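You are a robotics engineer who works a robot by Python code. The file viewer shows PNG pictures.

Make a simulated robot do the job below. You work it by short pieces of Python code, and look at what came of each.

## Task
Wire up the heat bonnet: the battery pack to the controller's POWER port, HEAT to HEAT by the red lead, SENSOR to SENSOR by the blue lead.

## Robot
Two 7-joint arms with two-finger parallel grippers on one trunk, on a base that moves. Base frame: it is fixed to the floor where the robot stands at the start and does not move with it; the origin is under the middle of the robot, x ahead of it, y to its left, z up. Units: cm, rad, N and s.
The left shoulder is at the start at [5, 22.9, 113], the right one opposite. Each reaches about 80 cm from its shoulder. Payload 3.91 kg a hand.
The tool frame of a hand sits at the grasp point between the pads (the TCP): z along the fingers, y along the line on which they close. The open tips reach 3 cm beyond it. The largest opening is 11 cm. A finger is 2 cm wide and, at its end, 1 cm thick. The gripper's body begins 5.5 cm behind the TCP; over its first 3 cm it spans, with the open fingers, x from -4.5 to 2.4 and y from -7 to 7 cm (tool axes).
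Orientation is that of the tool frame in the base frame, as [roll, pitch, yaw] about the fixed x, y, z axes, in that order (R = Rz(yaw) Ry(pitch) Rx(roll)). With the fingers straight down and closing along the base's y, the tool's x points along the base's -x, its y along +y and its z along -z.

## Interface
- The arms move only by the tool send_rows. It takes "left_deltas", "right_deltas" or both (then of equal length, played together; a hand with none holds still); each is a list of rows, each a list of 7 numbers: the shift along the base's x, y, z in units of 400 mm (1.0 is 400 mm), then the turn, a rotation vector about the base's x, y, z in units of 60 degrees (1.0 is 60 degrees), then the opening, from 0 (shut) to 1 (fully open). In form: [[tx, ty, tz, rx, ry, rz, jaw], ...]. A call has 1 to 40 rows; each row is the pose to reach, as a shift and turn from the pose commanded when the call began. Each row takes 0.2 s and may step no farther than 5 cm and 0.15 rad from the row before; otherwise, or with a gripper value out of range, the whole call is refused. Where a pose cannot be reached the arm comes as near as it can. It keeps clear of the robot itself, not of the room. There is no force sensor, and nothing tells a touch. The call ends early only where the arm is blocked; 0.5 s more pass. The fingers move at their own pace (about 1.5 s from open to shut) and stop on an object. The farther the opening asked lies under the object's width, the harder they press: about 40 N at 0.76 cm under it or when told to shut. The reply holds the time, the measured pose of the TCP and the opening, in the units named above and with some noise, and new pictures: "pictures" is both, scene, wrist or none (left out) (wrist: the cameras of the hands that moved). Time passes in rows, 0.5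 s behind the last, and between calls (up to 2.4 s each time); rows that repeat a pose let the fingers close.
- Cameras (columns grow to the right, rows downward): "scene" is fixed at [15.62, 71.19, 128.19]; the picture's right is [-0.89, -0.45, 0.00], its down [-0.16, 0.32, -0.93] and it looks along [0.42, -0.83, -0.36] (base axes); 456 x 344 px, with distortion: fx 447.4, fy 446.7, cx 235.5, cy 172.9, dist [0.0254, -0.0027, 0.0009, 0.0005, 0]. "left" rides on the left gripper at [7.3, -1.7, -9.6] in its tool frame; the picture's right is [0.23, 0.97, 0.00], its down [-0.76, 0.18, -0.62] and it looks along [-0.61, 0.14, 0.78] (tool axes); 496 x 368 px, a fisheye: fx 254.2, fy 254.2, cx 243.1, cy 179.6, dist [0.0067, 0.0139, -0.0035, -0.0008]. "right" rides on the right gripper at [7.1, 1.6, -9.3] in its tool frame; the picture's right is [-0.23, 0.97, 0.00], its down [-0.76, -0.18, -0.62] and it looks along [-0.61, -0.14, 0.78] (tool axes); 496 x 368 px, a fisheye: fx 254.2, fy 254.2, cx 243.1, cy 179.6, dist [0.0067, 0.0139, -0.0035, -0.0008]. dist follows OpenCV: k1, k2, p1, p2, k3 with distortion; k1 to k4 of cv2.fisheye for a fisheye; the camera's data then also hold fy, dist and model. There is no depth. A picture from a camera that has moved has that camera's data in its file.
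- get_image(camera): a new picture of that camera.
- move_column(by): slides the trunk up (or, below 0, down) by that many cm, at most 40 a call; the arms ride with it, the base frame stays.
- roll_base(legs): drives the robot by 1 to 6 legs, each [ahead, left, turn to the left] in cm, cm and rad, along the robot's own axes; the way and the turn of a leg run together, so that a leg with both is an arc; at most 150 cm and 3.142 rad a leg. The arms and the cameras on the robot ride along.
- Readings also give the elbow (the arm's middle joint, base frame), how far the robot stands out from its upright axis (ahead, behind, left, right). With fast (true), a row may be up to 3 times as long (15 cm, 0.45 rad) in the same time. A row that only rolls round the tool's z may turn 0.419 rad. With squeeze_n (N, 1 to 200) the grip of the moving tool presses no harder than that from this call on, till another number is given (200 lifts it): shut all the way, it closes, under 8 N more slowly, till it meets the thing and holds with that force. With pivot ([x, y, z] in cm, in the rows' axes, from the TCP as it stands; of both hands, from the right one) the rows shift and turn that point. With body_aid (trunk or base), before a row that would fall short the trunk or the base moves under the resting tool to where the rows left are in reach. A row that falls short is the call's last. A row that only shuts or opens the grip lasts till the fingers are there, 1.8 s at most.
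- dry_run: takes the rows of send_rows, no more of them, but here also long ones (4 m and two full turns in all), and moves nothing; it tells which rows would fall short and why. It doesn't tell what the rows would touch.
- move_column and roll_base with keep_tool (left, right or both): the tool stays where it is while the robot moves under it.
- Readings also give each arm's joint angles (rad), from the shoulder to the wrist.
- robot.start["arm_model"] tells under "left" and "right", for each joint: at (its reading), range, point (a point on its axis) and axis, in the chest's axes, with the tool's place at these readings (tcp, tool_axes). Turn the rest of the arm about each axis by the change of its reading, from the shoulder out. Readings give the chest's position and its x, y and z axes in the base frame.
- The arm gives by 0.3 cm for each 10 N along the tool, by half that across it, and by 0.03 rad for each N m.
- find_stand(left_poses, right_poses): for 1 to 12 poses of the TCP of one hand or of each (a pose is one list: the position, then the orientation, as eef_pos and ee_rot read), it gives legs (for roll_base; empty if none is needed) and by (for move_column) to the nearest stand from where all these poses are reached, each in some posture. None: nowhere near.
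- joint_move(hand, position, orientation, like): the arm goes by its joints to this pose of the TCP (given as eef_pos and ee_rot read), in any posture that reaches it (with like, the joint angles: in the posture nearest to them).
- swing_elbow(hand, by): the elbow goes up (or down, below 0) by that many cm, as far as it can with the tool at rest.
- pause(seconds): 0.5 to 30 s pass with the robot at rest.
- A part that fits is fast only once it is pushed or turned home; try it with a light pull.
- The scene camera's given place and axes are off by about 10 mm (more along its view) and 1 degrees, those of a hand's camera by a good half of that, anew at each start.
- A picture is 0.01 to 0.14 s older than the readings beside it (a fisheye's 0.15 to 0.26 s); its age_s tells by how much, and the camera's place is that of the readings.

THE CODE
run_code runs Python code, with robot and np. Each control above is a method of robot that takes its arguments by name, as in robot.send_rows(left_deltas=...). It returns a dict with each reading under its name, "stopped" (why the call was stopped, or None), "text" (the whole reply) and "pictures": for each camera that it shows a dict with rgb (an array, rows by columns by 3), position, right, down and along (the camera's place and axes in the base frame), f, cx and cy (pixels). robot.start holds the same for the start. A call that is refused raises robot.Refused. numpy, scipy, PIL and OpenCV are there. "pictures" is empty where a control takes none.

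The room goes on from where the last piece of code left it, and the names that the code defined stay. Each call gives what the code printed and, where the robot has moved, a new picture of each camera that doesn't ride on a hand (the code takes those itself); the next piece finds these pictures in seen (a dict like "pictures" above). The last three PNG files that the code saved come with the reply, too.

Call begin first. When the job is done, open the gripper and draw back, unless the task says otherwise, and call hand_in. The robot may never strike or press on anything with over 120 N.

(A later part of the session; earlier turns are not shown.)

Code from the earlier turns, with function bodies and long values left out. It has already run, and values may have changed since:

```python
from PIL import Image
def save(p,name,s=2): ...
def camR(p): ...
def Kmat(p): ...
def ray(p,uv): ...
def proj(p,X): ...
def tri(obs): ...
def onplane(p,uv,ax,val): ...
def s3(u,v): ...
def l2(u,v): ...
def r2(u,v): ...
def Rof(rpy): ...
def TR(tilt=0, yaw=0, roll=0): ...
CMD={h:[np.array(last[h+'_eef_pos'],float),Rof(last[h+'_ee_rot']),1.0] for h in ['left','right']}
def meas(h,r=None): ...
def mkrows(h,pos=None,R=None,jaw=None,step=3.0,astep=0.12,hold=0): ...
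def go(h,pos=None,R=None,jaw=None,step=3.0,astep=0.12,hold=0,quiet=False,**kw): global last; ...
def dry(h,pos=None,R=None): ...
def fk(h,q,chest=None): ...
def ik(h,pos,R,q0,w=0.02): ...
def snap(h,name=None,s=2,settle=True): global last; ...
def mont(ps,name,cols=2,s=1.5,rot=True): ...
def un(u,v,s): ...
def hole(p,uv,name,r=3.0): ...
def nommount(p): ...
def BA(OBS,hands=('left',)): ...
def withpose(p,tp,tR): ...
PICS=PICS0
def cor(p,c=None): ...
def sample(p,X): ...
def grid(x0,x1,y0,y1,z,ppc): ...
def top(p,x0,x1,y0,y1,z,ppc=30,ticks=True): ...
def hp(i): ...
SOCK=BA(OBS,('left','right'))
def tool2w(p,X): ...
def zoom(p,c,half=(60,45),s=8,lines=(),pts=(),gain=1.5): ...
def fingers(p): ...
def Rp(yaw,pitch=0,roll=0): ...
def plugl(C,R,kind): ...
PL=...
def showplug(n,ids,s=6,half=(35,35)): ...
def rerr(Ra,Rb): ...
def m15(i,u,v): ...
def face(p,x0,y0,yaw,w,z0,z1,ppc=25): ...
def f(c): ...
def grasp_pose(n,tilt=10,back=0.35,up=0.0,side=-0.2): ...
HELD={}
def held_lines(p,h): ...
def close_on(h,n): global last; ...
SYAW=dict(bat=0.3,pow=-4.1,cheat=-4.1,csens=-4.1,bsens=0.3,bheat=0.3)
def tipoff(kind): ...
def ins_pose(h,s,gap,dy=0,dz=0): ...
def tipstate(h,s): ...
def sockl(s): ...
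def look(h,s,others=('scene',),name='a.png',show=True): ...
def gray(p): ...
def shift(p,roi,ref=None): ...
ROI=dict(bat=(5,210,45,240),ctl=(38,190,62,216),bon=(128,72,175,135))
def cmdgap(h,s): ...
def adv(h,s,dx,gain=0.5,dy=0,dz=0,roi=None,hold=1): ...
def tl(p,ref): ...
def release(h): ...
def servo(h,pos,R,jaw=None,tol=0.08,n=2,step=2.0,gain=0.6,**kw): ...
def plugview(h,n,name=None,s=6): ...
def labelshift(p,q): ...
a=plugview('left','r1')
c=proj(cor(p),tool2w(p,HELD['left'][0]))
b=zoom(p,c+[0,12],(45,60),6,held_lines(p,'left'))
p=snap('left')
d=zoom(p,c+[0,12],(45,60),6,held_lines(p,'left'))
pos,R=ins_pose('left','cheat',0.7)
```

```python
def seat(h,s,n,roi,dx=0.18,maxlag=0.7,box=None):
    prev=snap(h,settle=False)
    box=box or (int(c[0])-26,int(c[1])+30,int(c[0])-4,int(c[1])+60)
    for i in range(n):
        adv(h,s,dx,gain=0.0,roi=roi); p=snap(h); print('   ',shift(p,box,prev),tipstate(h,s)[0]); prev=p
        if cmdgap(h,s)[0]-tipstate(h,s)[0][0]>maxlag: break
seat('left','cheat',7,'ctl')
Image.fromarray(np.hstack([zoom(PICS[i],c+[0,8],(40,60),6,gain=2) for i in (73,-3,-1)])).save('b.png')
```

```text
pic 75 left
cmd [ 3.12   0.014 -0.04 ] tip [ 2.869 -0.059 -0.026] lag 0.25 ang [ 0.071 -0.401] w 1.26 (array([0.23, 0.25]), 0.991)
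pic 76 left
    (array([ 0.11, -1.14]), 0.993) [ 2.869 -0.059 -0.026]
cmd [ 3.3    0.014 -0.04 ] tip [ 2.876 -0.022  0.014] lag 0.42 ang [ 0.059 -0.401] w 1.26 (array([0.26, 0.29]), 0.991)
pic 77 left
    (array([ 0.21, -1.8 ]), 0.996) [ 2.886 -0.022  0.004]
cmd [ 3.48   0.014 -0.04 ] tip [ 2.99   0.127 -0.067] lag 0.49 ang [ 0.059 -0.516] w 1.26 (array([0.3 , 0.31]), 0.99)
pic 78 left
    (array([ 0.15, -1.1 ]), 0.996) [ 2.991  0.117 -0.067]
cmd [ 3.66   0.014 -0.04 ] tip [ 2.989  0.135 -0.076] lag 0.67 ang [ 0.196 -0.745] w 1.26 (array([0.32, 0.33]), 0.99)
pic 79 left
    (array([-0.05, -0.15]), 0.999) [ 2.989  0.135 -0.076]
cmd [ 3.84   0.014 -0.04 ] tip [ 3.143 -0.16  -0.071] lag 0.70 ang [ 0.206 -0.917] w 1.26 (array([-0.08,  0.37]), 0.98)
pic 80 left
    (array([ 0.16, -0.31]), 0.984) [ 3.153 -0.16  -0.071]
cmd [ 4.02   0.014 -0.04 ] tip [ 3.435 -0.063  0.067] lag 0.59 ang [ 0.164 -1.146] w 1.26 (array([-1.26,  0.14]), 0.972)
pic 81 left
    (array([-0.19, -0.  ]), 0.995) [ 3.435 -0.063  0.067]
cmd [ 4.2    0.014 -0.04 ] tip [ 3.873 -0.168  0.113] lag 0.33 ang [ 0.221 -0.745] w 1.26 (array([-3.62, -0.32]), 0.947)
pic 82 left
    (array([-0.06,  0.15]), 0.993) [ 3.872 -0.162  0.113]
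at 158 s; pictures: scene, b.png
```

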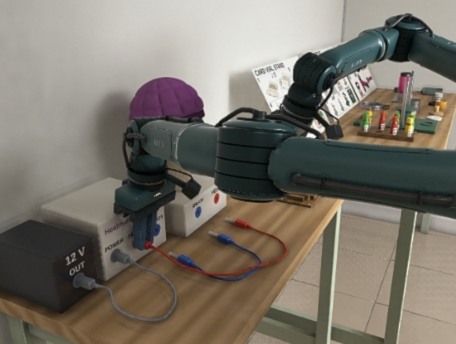

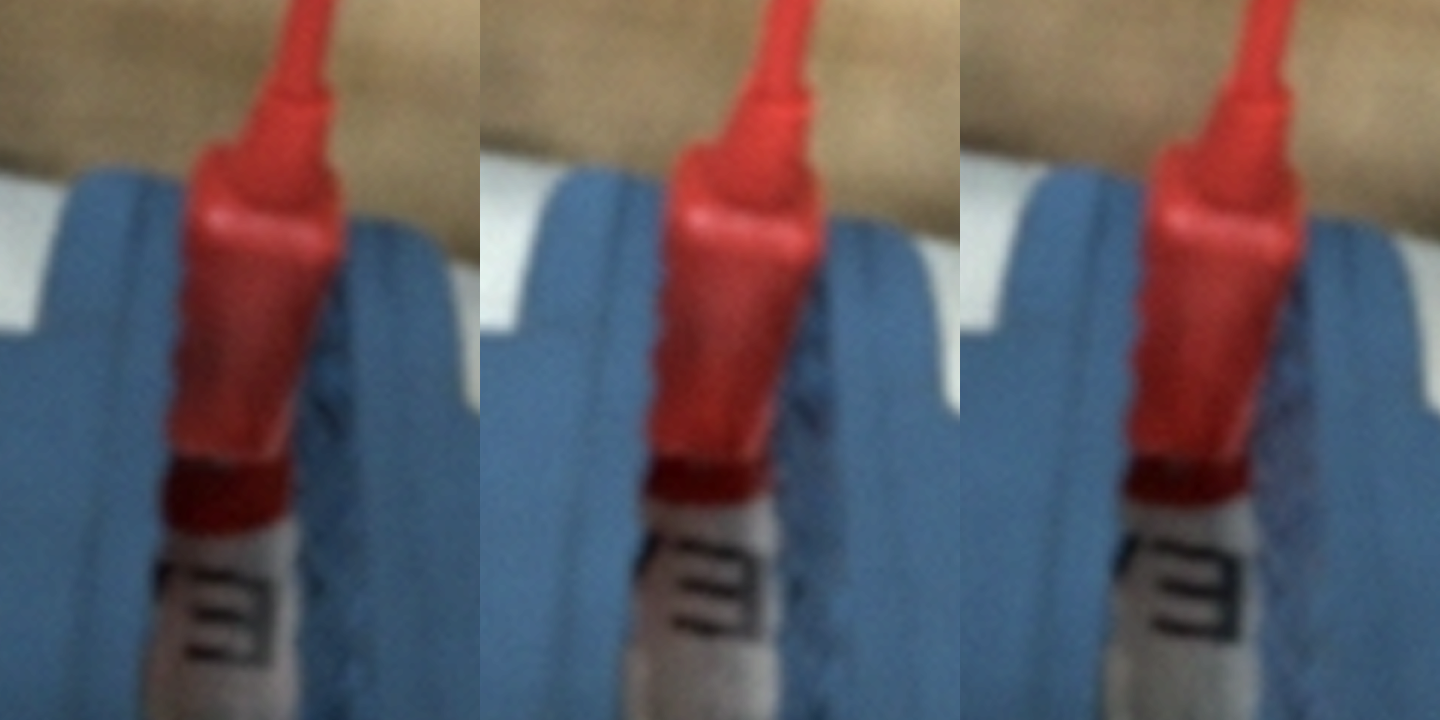

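```python
prev=PICS[-1]; box=(int(c[0])-26,int(c[1])+30,int(c[0])-4,int(c[1])+60)
for d in (-0.33,-0.22,0.45,-0.2):
    adv('left','cheat',d,gain=0.0,roi='ctl'); p=snap('left'); print('   ',shift(p,box,prev))
release('left')
n0=len(PICS)
go('left',[58,9,93],TR(10,-8),jaw=1.0); snap('left')
go('left',[55,14,94],TR(25,-20)); snap('left')
go('left',[56,6,93],TR(25,12)); snap('left')
go('left',[57,9,92],TR(30,-4)); snap('left')
mont(PICS[n0:],'a.png')
```

```text
cmd [ 3.87   0.014 -0.04 ] tip [ 3.871 -0.172  0.118] lag -0.00 ang [ 0.029 -0.344] w 1.26 (array([-4.09, -0.17]), 0.94)
pic 83 left
    (array([-0.08,  0.46]), 0.996)
cmd [ 3.65   0.014 -0.04 ] tip [ 3.784 -0.162 -0.026] lag -0.13 ang [-0.018  0.172] w 1.26 (array([-3.77, -0.26]), 0.949)
pic 84 left
    (array([-0.24,  0.74]), 0.994)
cmd [ 4.1    0.014 -0.04 ] tip [ 3.791 -0.152 -0.037] lag 0.31 ang [-0.028 -0.516] w 1.26 (array([-3.97, -0.14]), 0.937)
pic 85 left
    (array([-0.05,  0.23]), 0.997)
cmd [ 3.9    0.014 -0.04 ] tip [ 3.793 -0.15  -0.026] lag 0.11 ang [-0.018 -0.057] w 1.26 (array([-3.9 , -0.23]), 0.947)
pic 86 left
    (array([-0.1 ,  0.57]), 0.995)
left t 163.4 at [64.84 12.08 88.5 ] err [ 0.034  0.109 -0.111] rot err [-0.142  0.068 -0.028] w 2.85 stopped None
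left t 165.7 at [61.86 12.17 93.03] err [ 0.154  0.199 -0.081] rot err [-0.15  -0.047 -0.028] w 2.85 stopped None
left t 167.0 at [58.11  9.11 92.92] err [ 0.11  0.11 -0.08] rot err [ 0.006 -0.201  0.122] w 10.95 stopped None
pic 87 left
left t 168.6 at [54.8  13.77 94.09] err [-0.2  -0.23  0.09] rot err [-0.121 -0.24  -0.331] w 10.95 stopped None
pic 88 left
left t 170.5 at [55.8   5.97 92.98] err [-0.2  -0.03 -0.02] rot err [-0.037  0.07   0.056] w 10.95 stopped None
pic 89 left
left t 172.0 at [57.07  8.97 92.19] err [ 0.07 -0.03  0.19] rot err [-0.221  0.107 -0.061] w 10.95 stopped None
pic 90 left
at 172 s; pictures: scene, a.png
```

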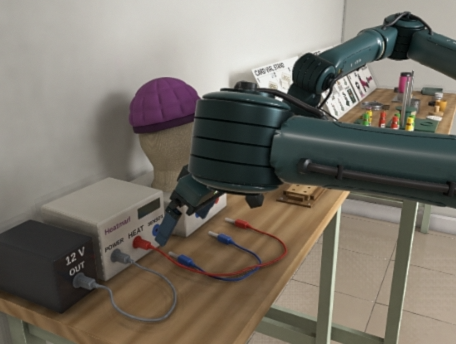

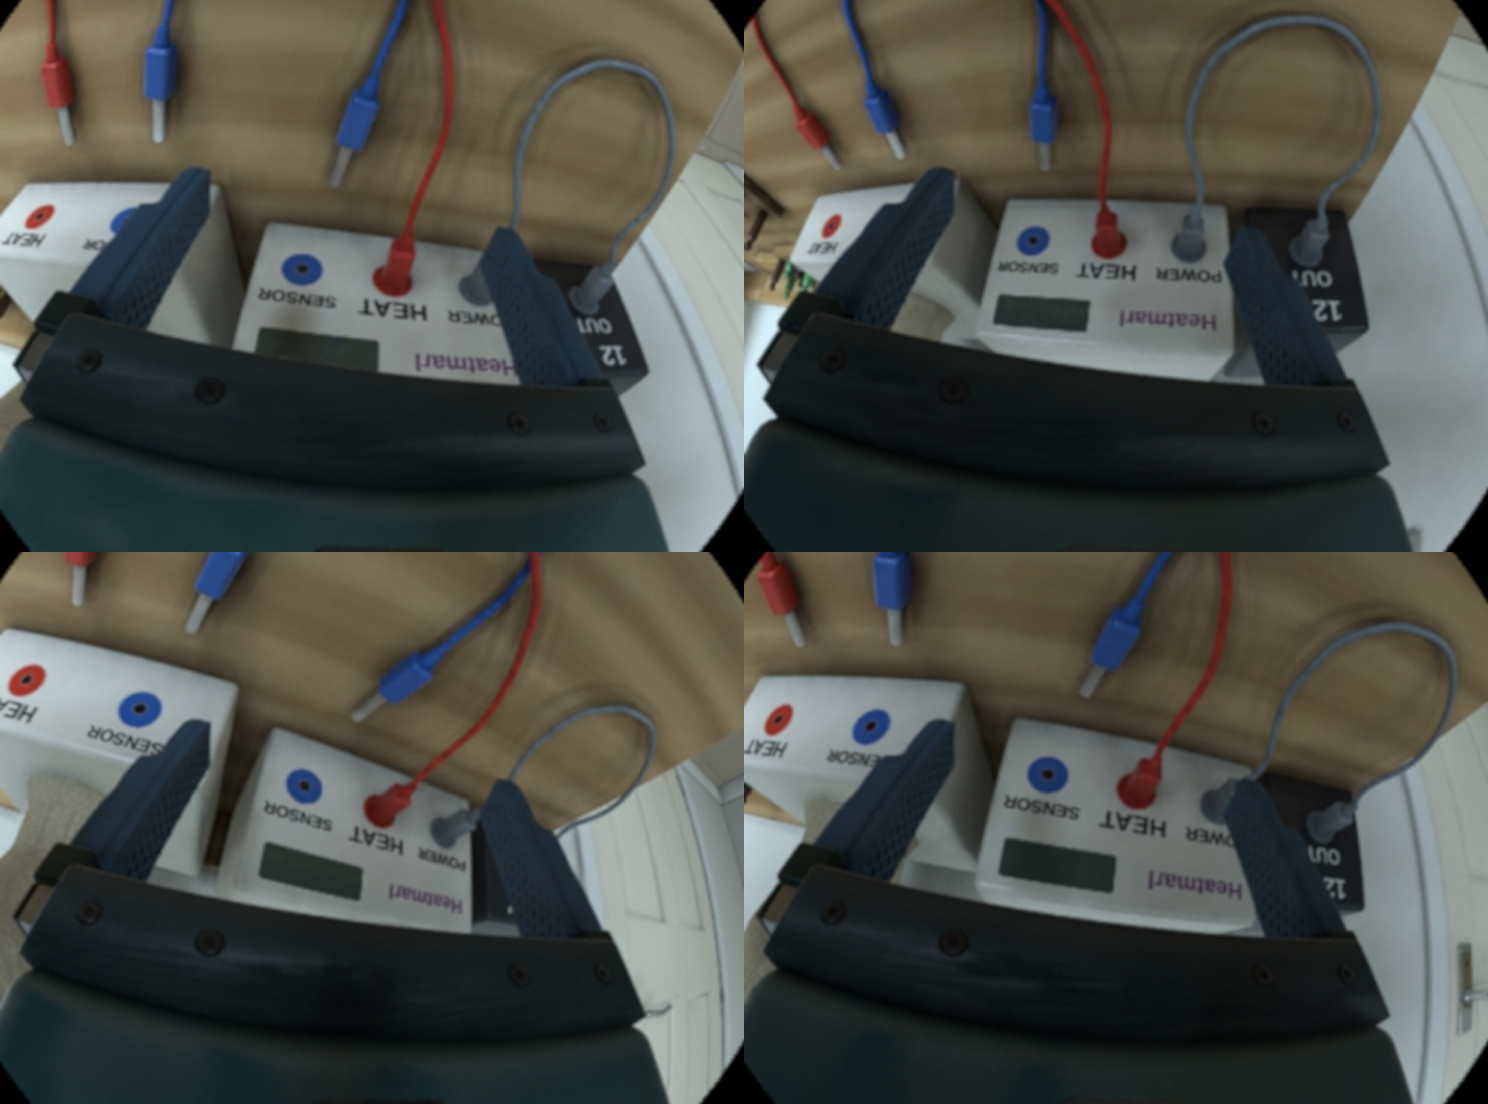

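```python
ob=[(cor(PICS[i]),hole(PICS[i],un(*uv,1.5),'csens')) for i,uv in zip(range(87,91),[(301,269),(289,240),(304,234),(304,222)])]
X,res=tri(ob); print(X,res,X-SOCK['csens'])
print([onplane(q,uv,2,86.0) for q,uv in ob])
print([hole(PICS[i],proj(cor(PICS[i]),SOCK[n]),n)-proj(cor(PICS[i]),SOCK[n]) for i,n in [(87,'bheat'),(88,'bheat'),(89,'bheat'),(89,'bsens'),(90,'bheat'),(90,'bsens')]])
SOCK0={k:v.copy() for k,v in SOCK.items()}
SOCK['csens']=np.array([X[0],X[1],86.0])
Image.fromarray(np.vstack([top(PICS[i],63,70,2,22,82.1,60) for i in (87,88,90)])).save('a.png')
go('left',[48,24,99],TR(15))
go('right',[54.5,-8,92.5],TR(0,-8),jaw=0.7); p=snap('right','c.png')
Image.fromarray(top(p,48,66,-16,4,82.7,45)).save('b.png')
```

```text
[66.505  6.37  85.99 ] [[0.1, -0.4], [-0.0, -0.1], [-0.4, 0.8], [0.2, -0.4]] [ 0.893 -0.188 -0.019]
[array([66.552,  6.362, 86.   ]), array([66.501,  6.374, 86.   ]), array([66.333,  6.364, 86.   ]), array([66.566,  6.354, 86.   ])]
[array([-0.178,  0.437]), array([0.133, 0.104]), array([-0.22 , -1.074]), array([ 0.147, -0.7  ]), array([-0.469,  0.136]), array([-0.231,  0.485])]
left t 174.3 at [47.84 24.22 99.2 ] err [-0.16  0.22  0.2 ] rot err [-0.033 -0.183 -0.043] w 10.95 stopped None
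right t 175.5 at [54.54 -8.05 92.69] err [ 0.04 -0.05  0.19] rot err [0.014 0.345 0.002] w 7.7 stopped None
pic 91 right
at 176 s; pictures: scene, a.png, c.png, b.png
```

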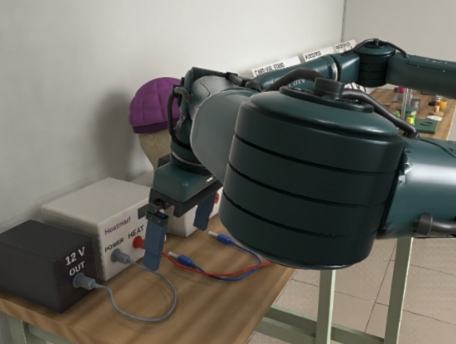

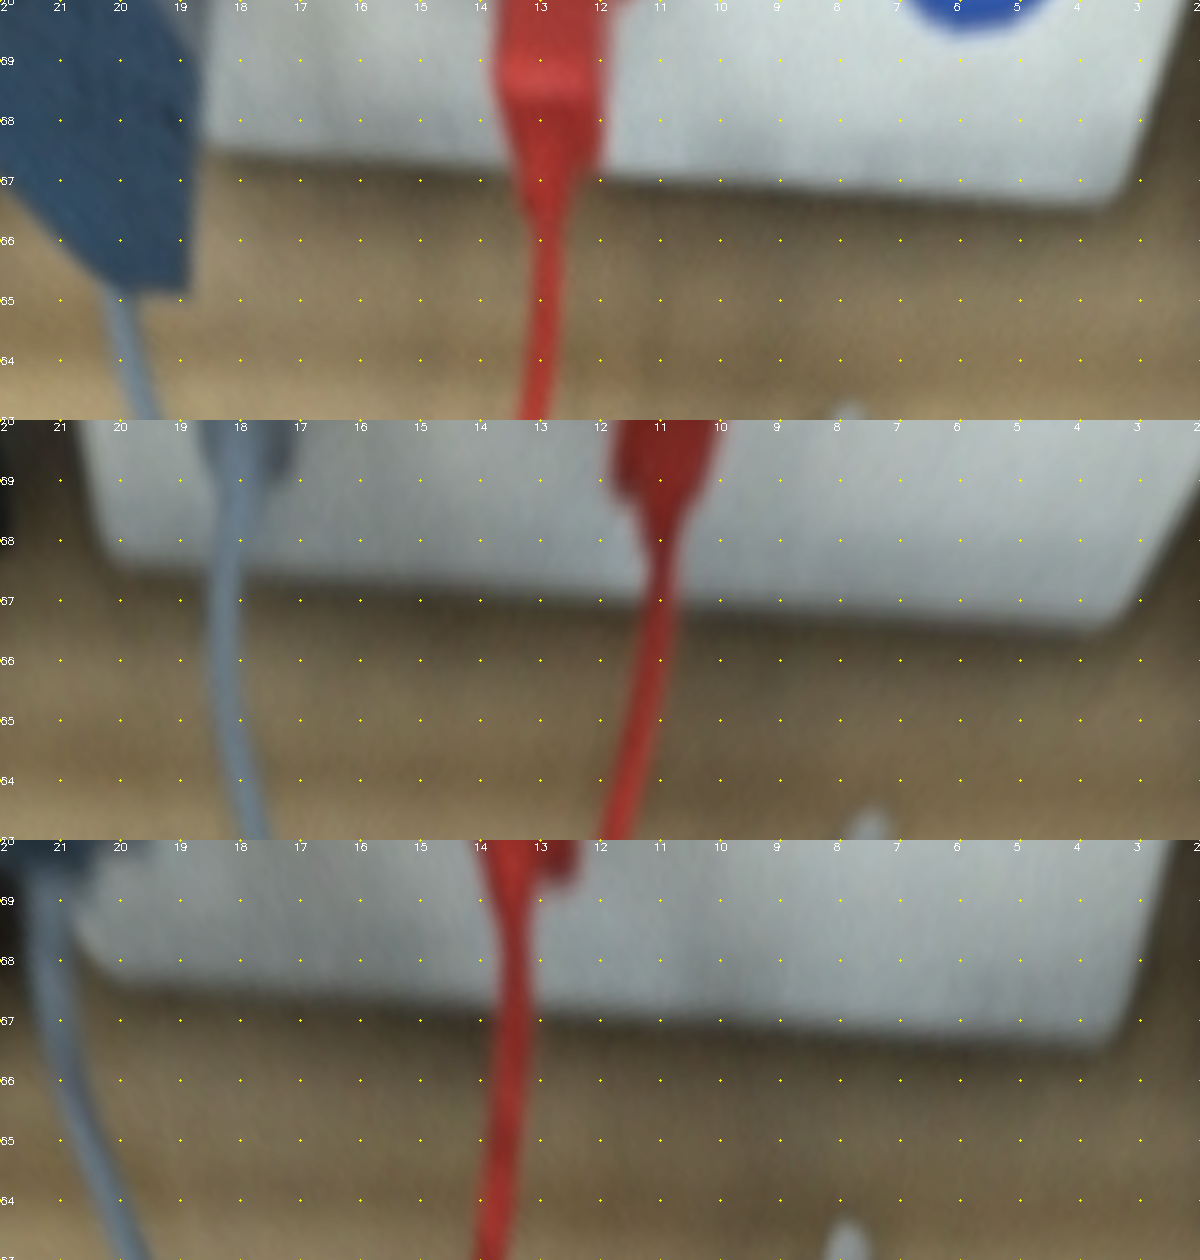

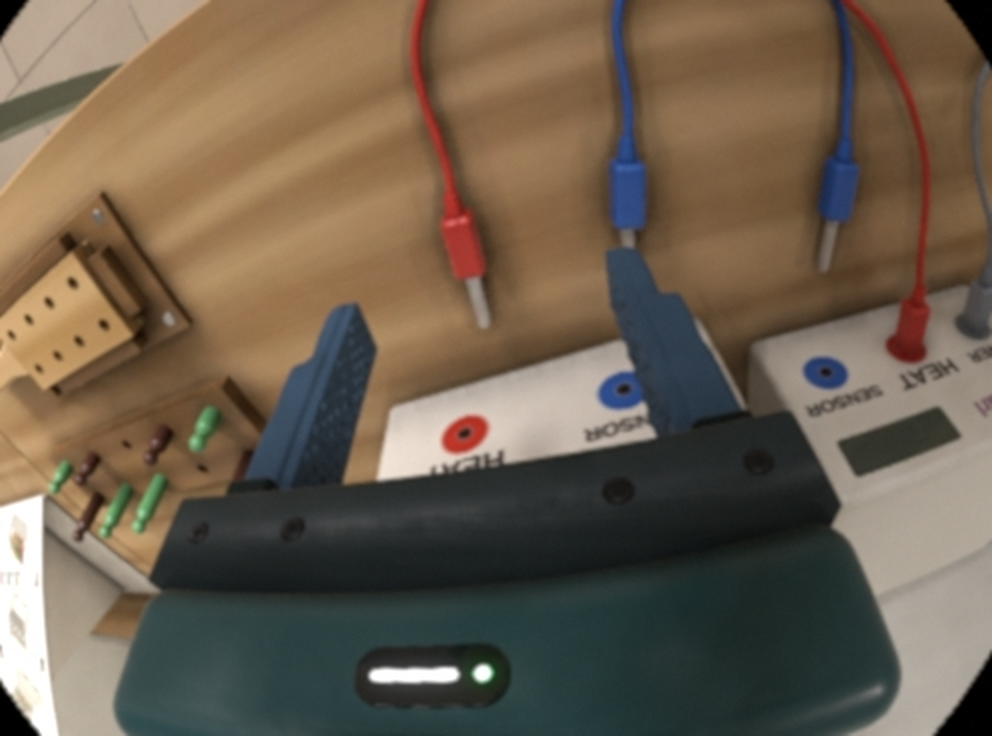

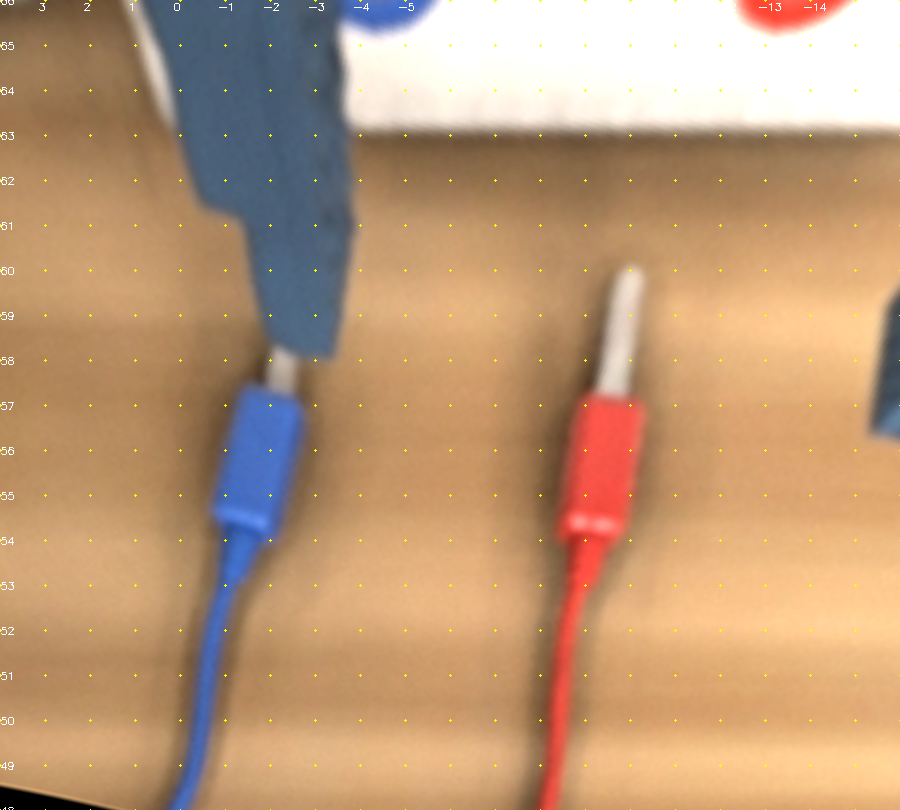

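```python
SYAW['csens']=-3.6
PL['r2']=([55.72,-9.37,82.68],-8.9)
pos,R=grasp_pose('r2',tilt=20,side=-0.17)
go('right',pos+[0,0,4],R,jaw=0.27)
servo('right',pos+[0,0,1.4],R,step=0.8,n=1); a=plugview('right','r2')
servo('right',pos,R,step=0.5,n=1); b=plugview('right','r2')
Image.fromarray(np.hstack([a,b])).save('a.png')
```

```text
right t 177.0 at [54.44 -9.07 89.58] err [0.099 0.256 0.099] rot err [ 0.227 -0.148  0.19 ] w 2.97 stopped None
 servo 0 err [-0.221  0.016  0.209] [ 0.245 -0.034  0.247] w 2.97
 servo 1 err [ 0.019 -0.244 -0.051] [ 0.245 -0.034  0.19 ] w 2.97
pic 92 right
 servo 0 err [-0.111 -0.064  0.129] [ 0.139 -0.018  0.208] w 2.97
 servo 1 err [-0.071 -0.094  0.039] [ 0.245 -0.034  0.19 ] w 2.97
pic 93 right
at 181 s; pictures: scene, a.png
```

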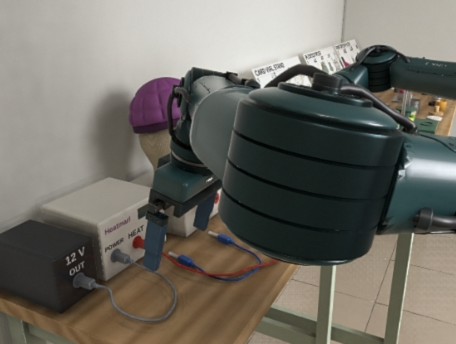

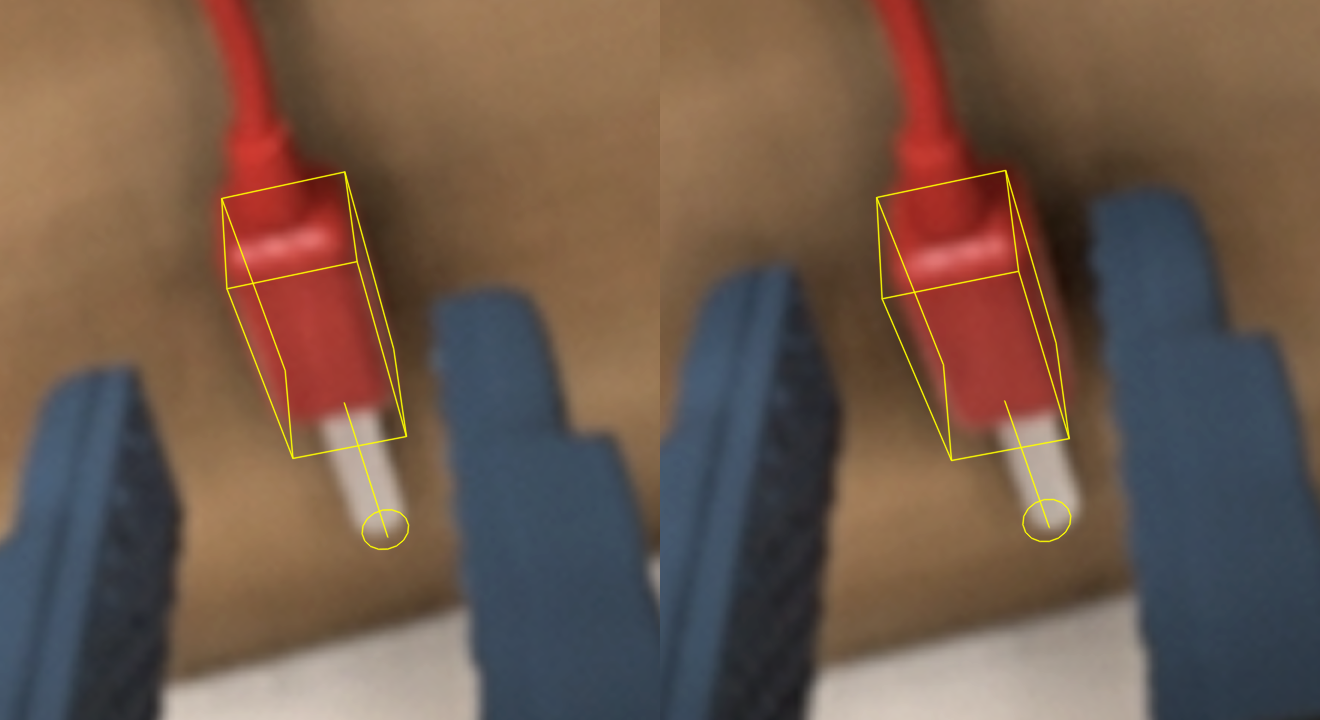

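```python
go('left',[38,24,116],TR(0))
go('right',CMD['right'][0]+[0,0.1,0],quiet=True)
close_on('right','r2'); HELD['right'][0]+=np.array([0.0,0.03,0.0])
p=snap('right'); c=proj(cor(p),tool2w(p,HELD['right'][0]))
b=zoom(p,c+[0,8],(45,50),7,held_lines(p,'right'),gain=1.1)
go('right',CMD['right'][0]+[0,0,3.3],step=0.8,quiet=True)
pos,R=ins_pose('right','bheat',1.8); go('right',pos,R,step=0.8,astep=0.06)
p=snap('right')
d=zoom(p,c+[0,8],(45,50),7,held_lines(p,'right'),gain=1.1)
Image.fromarray(np.hstack([b,d])).save('b.png')
def look(h,s,others=('scene',),name='a.png',show=True):
    p=snap(h); ims=[]
    L=(held_lines(p,h)[4:]+sockl(s)) if show else []
    ims.append(zoom(p,proj(cor(p),SOCK[s]-Rp(SYAW[s])[:,0]*1.0),(35,35),9,L,gain=1.8 if h=='left' else 1.15))
    for o in others:
        q=snap(o,settle=False); k=(21,15) if o=='scene' else (35,9)
        ims.append(zoom(q,proj(cor(q),SOCK[s]-Rp(SYAW[s])[:,0]*1.0),(k[0],k[0]),k[1],L,gain=1.4 if o!='right' else 1.2))
    Image.fromarray(np.hstack(ims)).save(name); print('tip rel socket',*tipstate(h,s))
pos,R=ins_pose('right','bheat',0.7); servo('right',pos,R,step=0.5,n=1,gain=0.5)
look('right','bheat')
```

```text
left t 183.1 at [ 37.86  23.98 115.86] err [-0.14 -0.02 -0.14] rot err [0.149 0.    0.023] w 10.95 stopped None
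right t 184.5 at [54.4  -9.3  85.51] err [-0.007 -0.112  0.106] rot err [ 0.245 -0.034  0.19 ] w 1.84 stopped None
right t 185.9 at [54.4  -9.29 85.51] err [-0.007 -0.102  0.106] rot err [ 0.245 -0.034  0.19 ] w 1.29 stopped None
plug in tool [-0.27   0.109  3.11 ]
pic 94 right
right t 189.4 at [ 55.89 -12.66  88.99] err [ 0.122 -0.094  0.137] rot err [ 0.247 -0.057 -0.244] w 1.29 stopped None
pic 95 right
 servo 0 err [-0.088  0.02   0.017] [0.247 0.059 0.282] w 1.29
 servo 1 err [ 0.102  0.01  -0.033] [ 0.248 -0.056  0.168] w 1.29
pic 96 right
pic 97 scene
tip rel socket [-0.606  0.044 -0.037] [0.148 0.057]
at 192 s; pictures: scene, b.png, a.png
```

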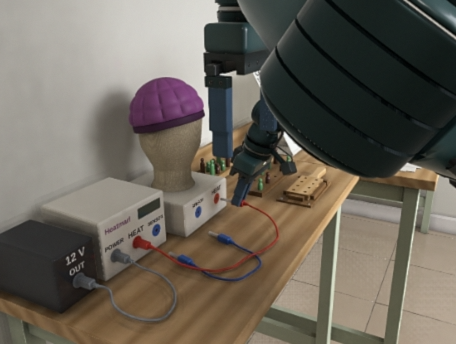

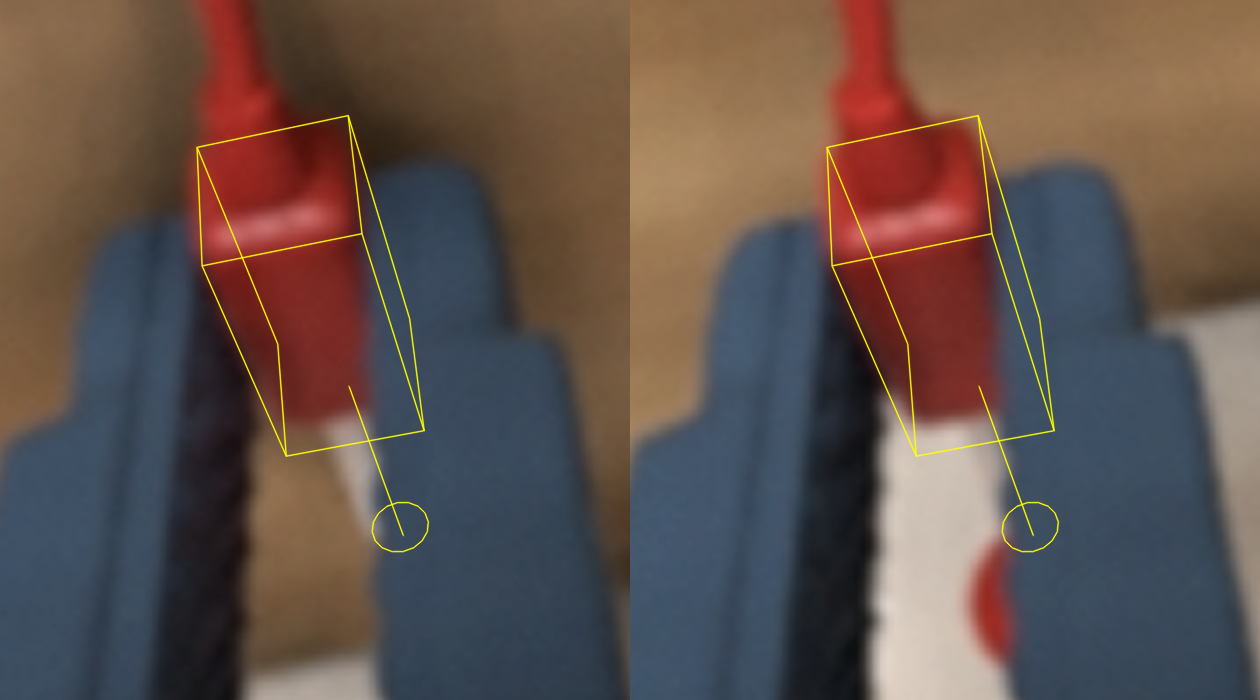

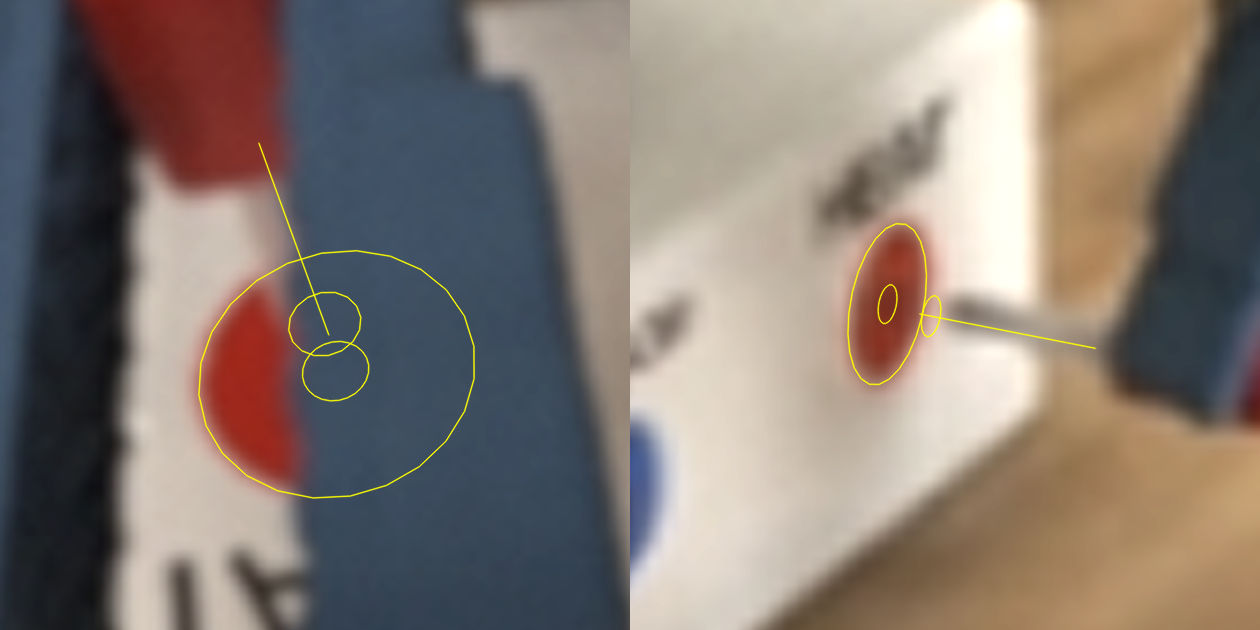

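```python
tp,tR=meas('right'); HELD['right'][0]+=tR.T@np.array([-0.2,0,0.11])
SREF=snap('scene',settle=False); ROI['bon']=(128,74,180,134)
print(cmdgap('right','bheat'))
def setcmd(h,s,tgt):
    go(h,CMD[h][0]+Rp(SYAW[s])@(np.array(tgt)-cmdgap(h,s)),step=0.25,hold=1,quiet=True); print('cmd',cmdgap(h,s),'tip',*tipstate(h,s))
setcmd('right','bheat',[-0.5,0.0,-0.03])
setcmd('right','bheat',[-0.15,0.0,-0.03])
look('right','bheat')
look('right','bheat',name='b.png',show=False)
```

```text
pic 98 scene
[-0.856 -0.008  0.102]
cmd [-0.5  -0.   -0.03] tip [-0.636  0.059  0.134] [0.168 0.057]
cmd [-0.15 -0.   -0.03] tip [-0.271  0.097 -0.038] [ 0.091 -0.057]
pic 99 right
pic 100 scene
tip rel socket [-0.273  0.118 -0.031] [0.282 0.115]
pic 101 right
pic 102 scene
tip rel socket [-0.28   0.071 -0.038] [-0.043 -0.057]
at 194 s; pictures: scene, a.png, b.png
```

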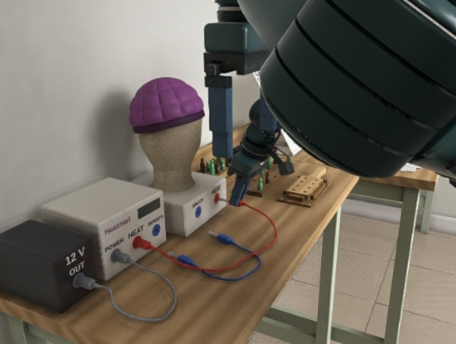

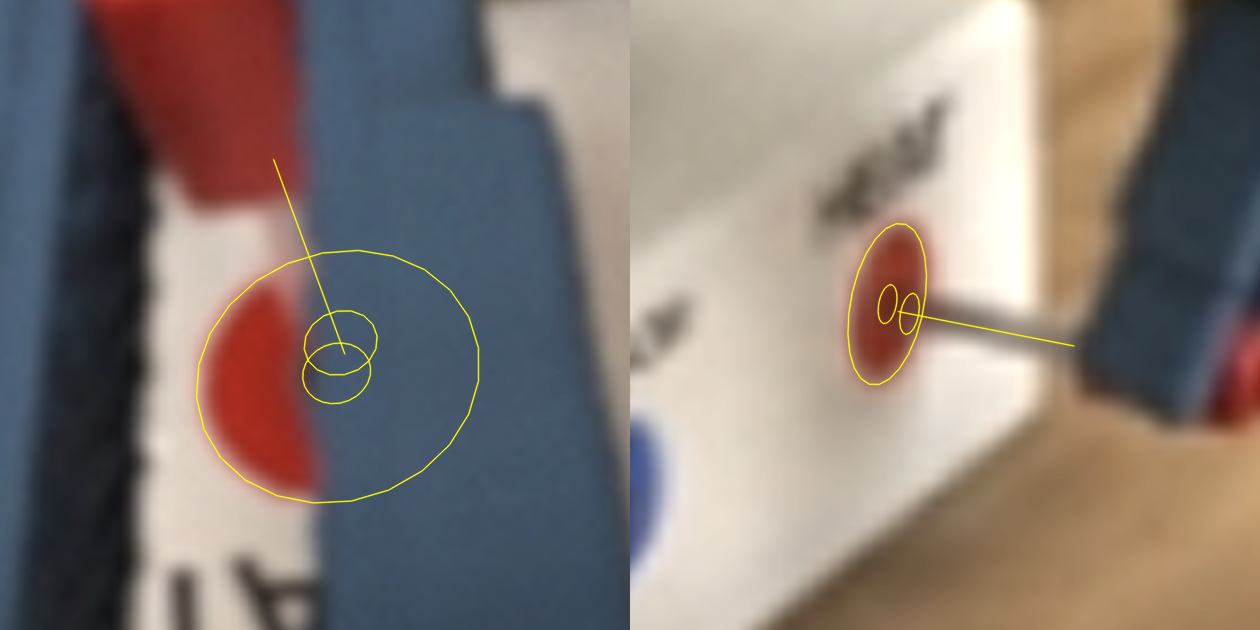

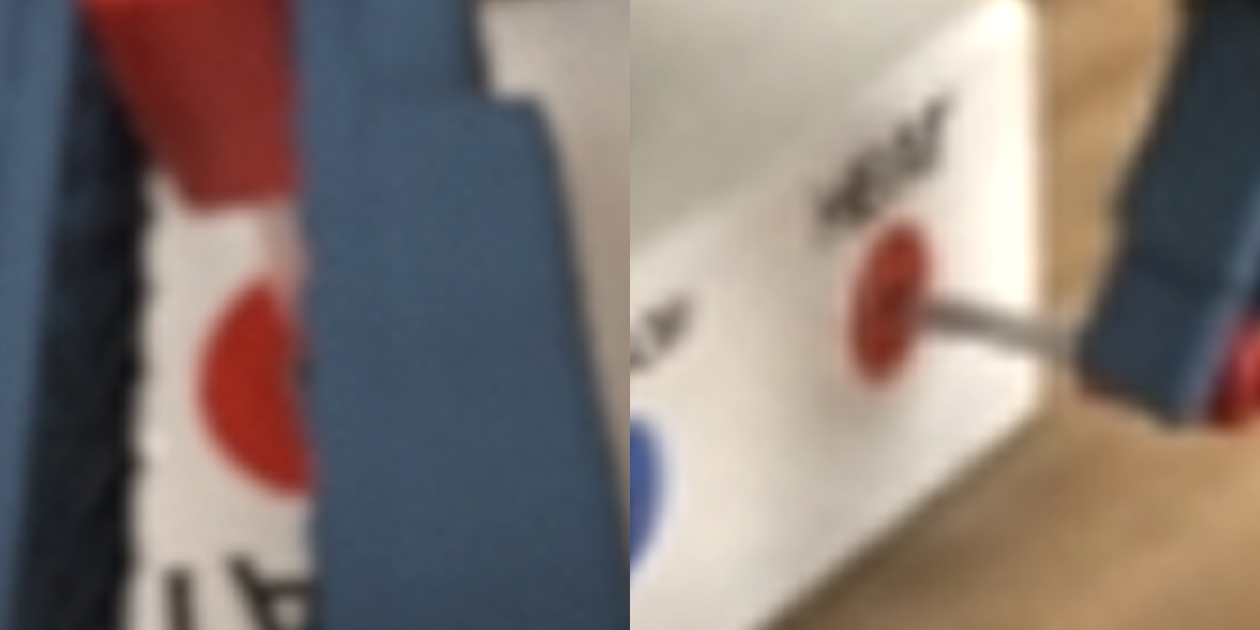

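```python
setcmd('right','bheat',[0.05,-0.06,-0.04])
for i in range(4):
    adv('right','bheat',0.22,gain=0.0,roi='bon')
    if cmdgap('right','bheat')[0]-tipstate('right','bheat')[0][0]>0.5: break
look('right','bheat',name='b.png')
```

```text
cmd [ 0.05 -0.06 -0.04] tip [-0.041 -0.01   0.072] [-0.043 -0.057]
cmd [ 0.27 -0.06 -0.04] tip [0.286 0.027 0.077] lag -0.02 ang [ 0.073 -0.114] w 1.29 (array([0.01, 0.01]), 1.0)
cmd [ 0.49 -0.06 -0.04] tip [ 0.434 -0.048 -0.006] lag 0.06 ang [0.053 0.057] w 1.29 (array([-0.01,  0.01]), 1.0)
cmd [ 0.71 -0.06 -0.04] tip [ 0.649 -0.028  0.055] lag 0.06 ang [0.168 0.172] w 1.29 (array([-0.02,  0.01]), 1.0)
cmd [ 0.93 -0.06 -0.04] tip [0.894 0.011 0.024] lag 0.04 ang [0.245 0.057] w 1.29 (array([-0.02,  0.02]), 1.0)
pic 103 right
pic 104 scene
tip rel socket [0.904 0.011 0.024] [0.245 0.057]
at 198 s; pictures: scene, b.png
```

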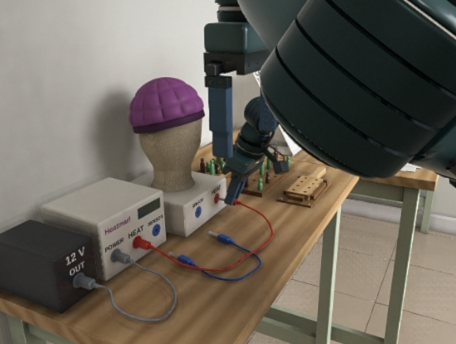

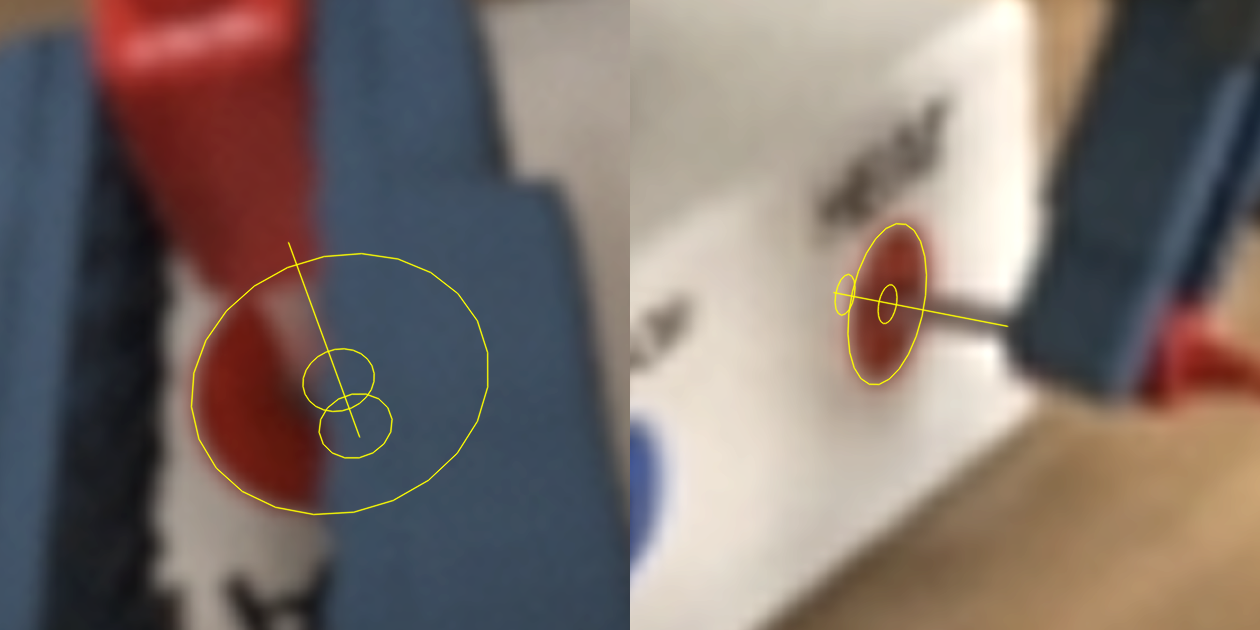

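```python
def moved(roi):
    s_=shift(robot.get_image(camera='scene')['pictures']['scene'],ROI[roi]); return 9 if s_ is None else np.abs(s_[0]).max()
for i in range(6):
    adv('right','bheat',0.3,gain=0.0,roi='bon')
    if moved('bon')>0.3: break
look('right','bheat',name='a.png',show=False)
p=PICS[-2]; Image.fromarray(zoom(p,c+[0,20],(50,60),6,gain=1.3)).save('b.png'); print(c)
```

```text
cmd [ 1.23 -0.06 -0.04] tip [1.188 0.069 0.139] lag 0.04 ang [0.014 0.114] w 1.29 (array([-0.  ,  0.02]), 1.0)
cmd [ 1.53 -0.06 -0.04] tip [1.562 0.094 0.018] lag -0.03 ang [ 0.186 -0.   ] w 1.29 (array([-0.  ,  0.01]), 1.0)
cmd [ 1.83 -0.06 -0.04] tip [ 1.666 -0.018  0.077] lag 0.16 ang [ 0.148 -0.115] w 1.29 (array([-0.01,  0.01]), 1.0)
cmd [ 2.13 -0.06 -0.04] tip [1.841 0.153 0.026] lag 0.29 ang [ 0.263 -0.229] w 1.29 (array([-0.02,  0.01]), 1.0)
cmd [ 2.43 -0.06 -0.04] tip [2.105 0.061 0.024] lag 0.33 ang [ 0.186 -0.344] w 1.29 (array([-0.03,  0.02]), 1.0)
cmd [ 2.73 -0.06 -0.04] tip [ 2.295  0.01  -0.032] lag 0.43 ang [ 0.416 -0.516] w 1.29 (array([-0.03,  0.02]), 1.0)
pic 105 right
pic 106 scene
tip rel socket [ 2.305  0.01  -0.032] [ 0.416 -0.516]
[242.442 151.634]
at 203 s; pictures: scene, a.png, b.png
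```

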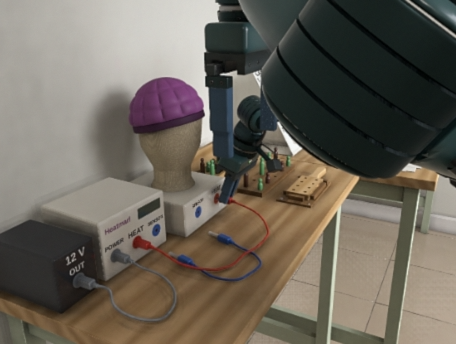

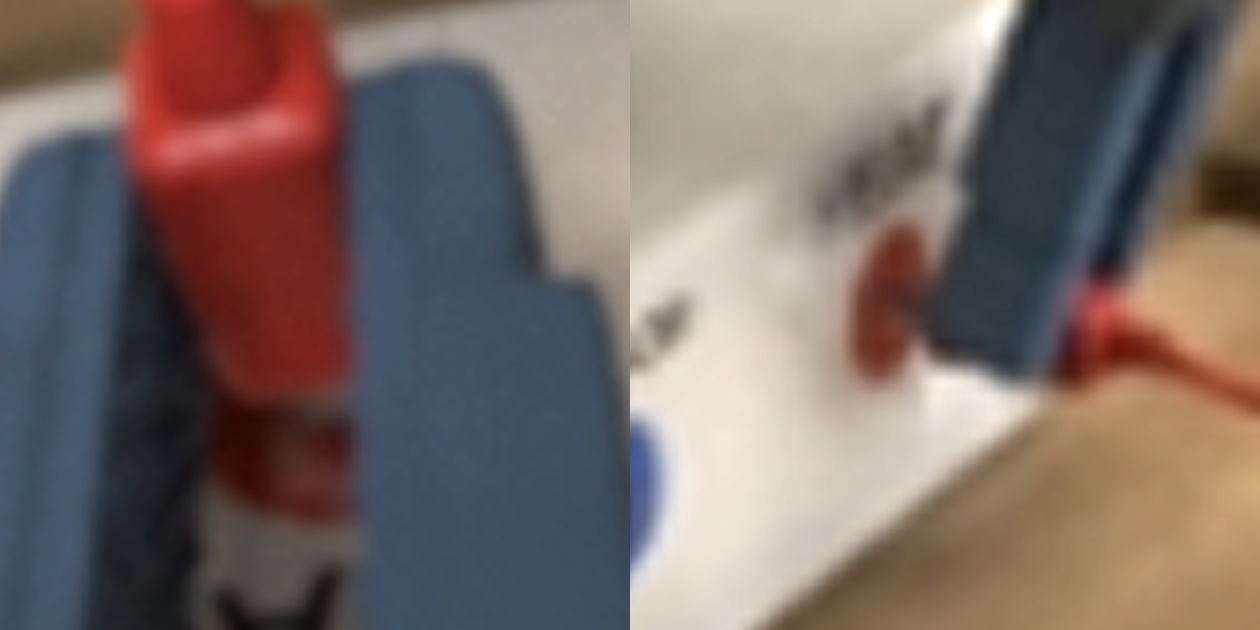

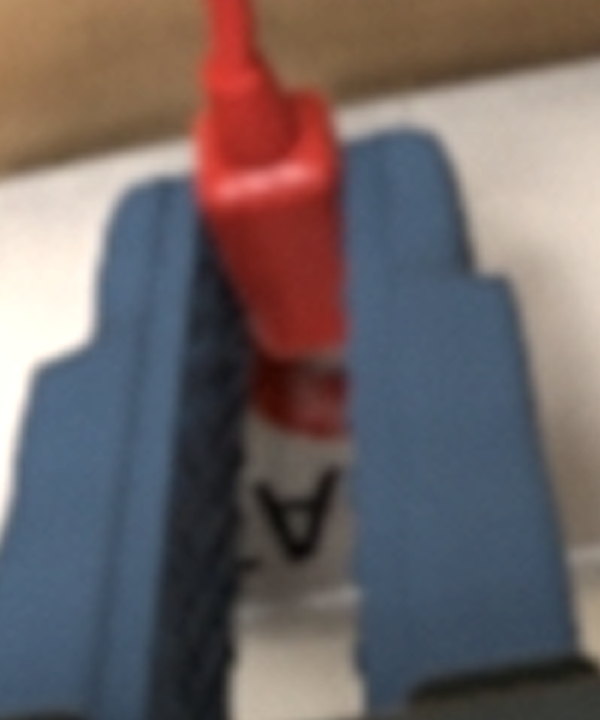

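```python
def seat(h,s,n,roi,box,dx=0.18,full=2.8,mv=0.3):
    prev=snap(h,settle=False); still=0
    for i in range(n):
        adv(h,s,dx,gain=0.0); p=snap(h); ls=shift(p,box,prev); m=moved(roi); t=tipstate(h,s)[0]; print('    label',ls,'box moved',m,t); prev=p
        if m>mv: print('box moves'); break
        if t[0]>full and ls is not None and abs(ls[0][1])<0.35: print('at stop'); break
g=cmdgap('right','bheat'); setcmd('right','bheat',[g[0],0.02,0.0])
BOXR=(234,186,249,207)
seat('right','bheat',7,'bon',BOXR)
Image.fromarray(np.hstack([zoom(PICS[i],c+[0,15],(40,60),6,gain=1.3) for i in (105,-2,-1)])).save('b.png')
```

```text
cmd [2.73 0.02 0.  ] tip [2.385 0.024 0.064] [ 0.052 -0.344]
pic 107 right
cmd [2.91 0.02 0.  ] tip [2.52  0.058 0.003] lag 0.39 ang [-0.006 -0.459] w 1.29 
pic 108 right
    label (array([-0.74, -1.58]), 0.974) box moved 0.04 [2.538 0.073 0.02 ]
cmd [3.09 0.02 0.  ] tip [2.843 0.026 0.038] lag 0.25 ang [-0.083 -0.401] w 1.29 
pic 109 right
    label (array([-0.69, -1.13]), 0.98) box moved 0.04 [2.85  0.021 0.032]
cmd [3.27 0.02 0.  ] tip [2.918 0.136 0.037] lag 0.35 ang [ 0.071 -0.516] w 1.29 
pic 110 right
    label (array([-0.57, -1.19]), 0.993) box moved 0.04 [2.93  0.136 0.043]
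cmd [3.45 0.02 0.  ] tip [3.09  0.005 0.023] lag 0.36 ang [-0.006 -0.459] w 1.29 
pic 111 right
    label (array([-0.52, -1.07]), 0.995) box moved 0.03 [3.11  0.005 0.023]
cmd [3.63 0.02 0.  ] tip [ 3.21  -0.066 -0.077] lag 0.42 ang [-0.006 -0.459] w 1.29 
pic 112 right
    label (array([-0.38, -0.79]), 0.997) box moved 0.07 [ 3.21  -0.077 -0.077]
cmd [3.81 0.02 0.  ] tip [ 3.206 -0.077 -0.095] lag 0.60 ang [-0.163 -0.745] w 1.29 
pic 113 right
    label (array([-0.17, -0.15]), 0.999) box moved 0.07 [ 3.206 -0.077 -0.095]
at stop
at 210 s; pictures: scene, b.png
```

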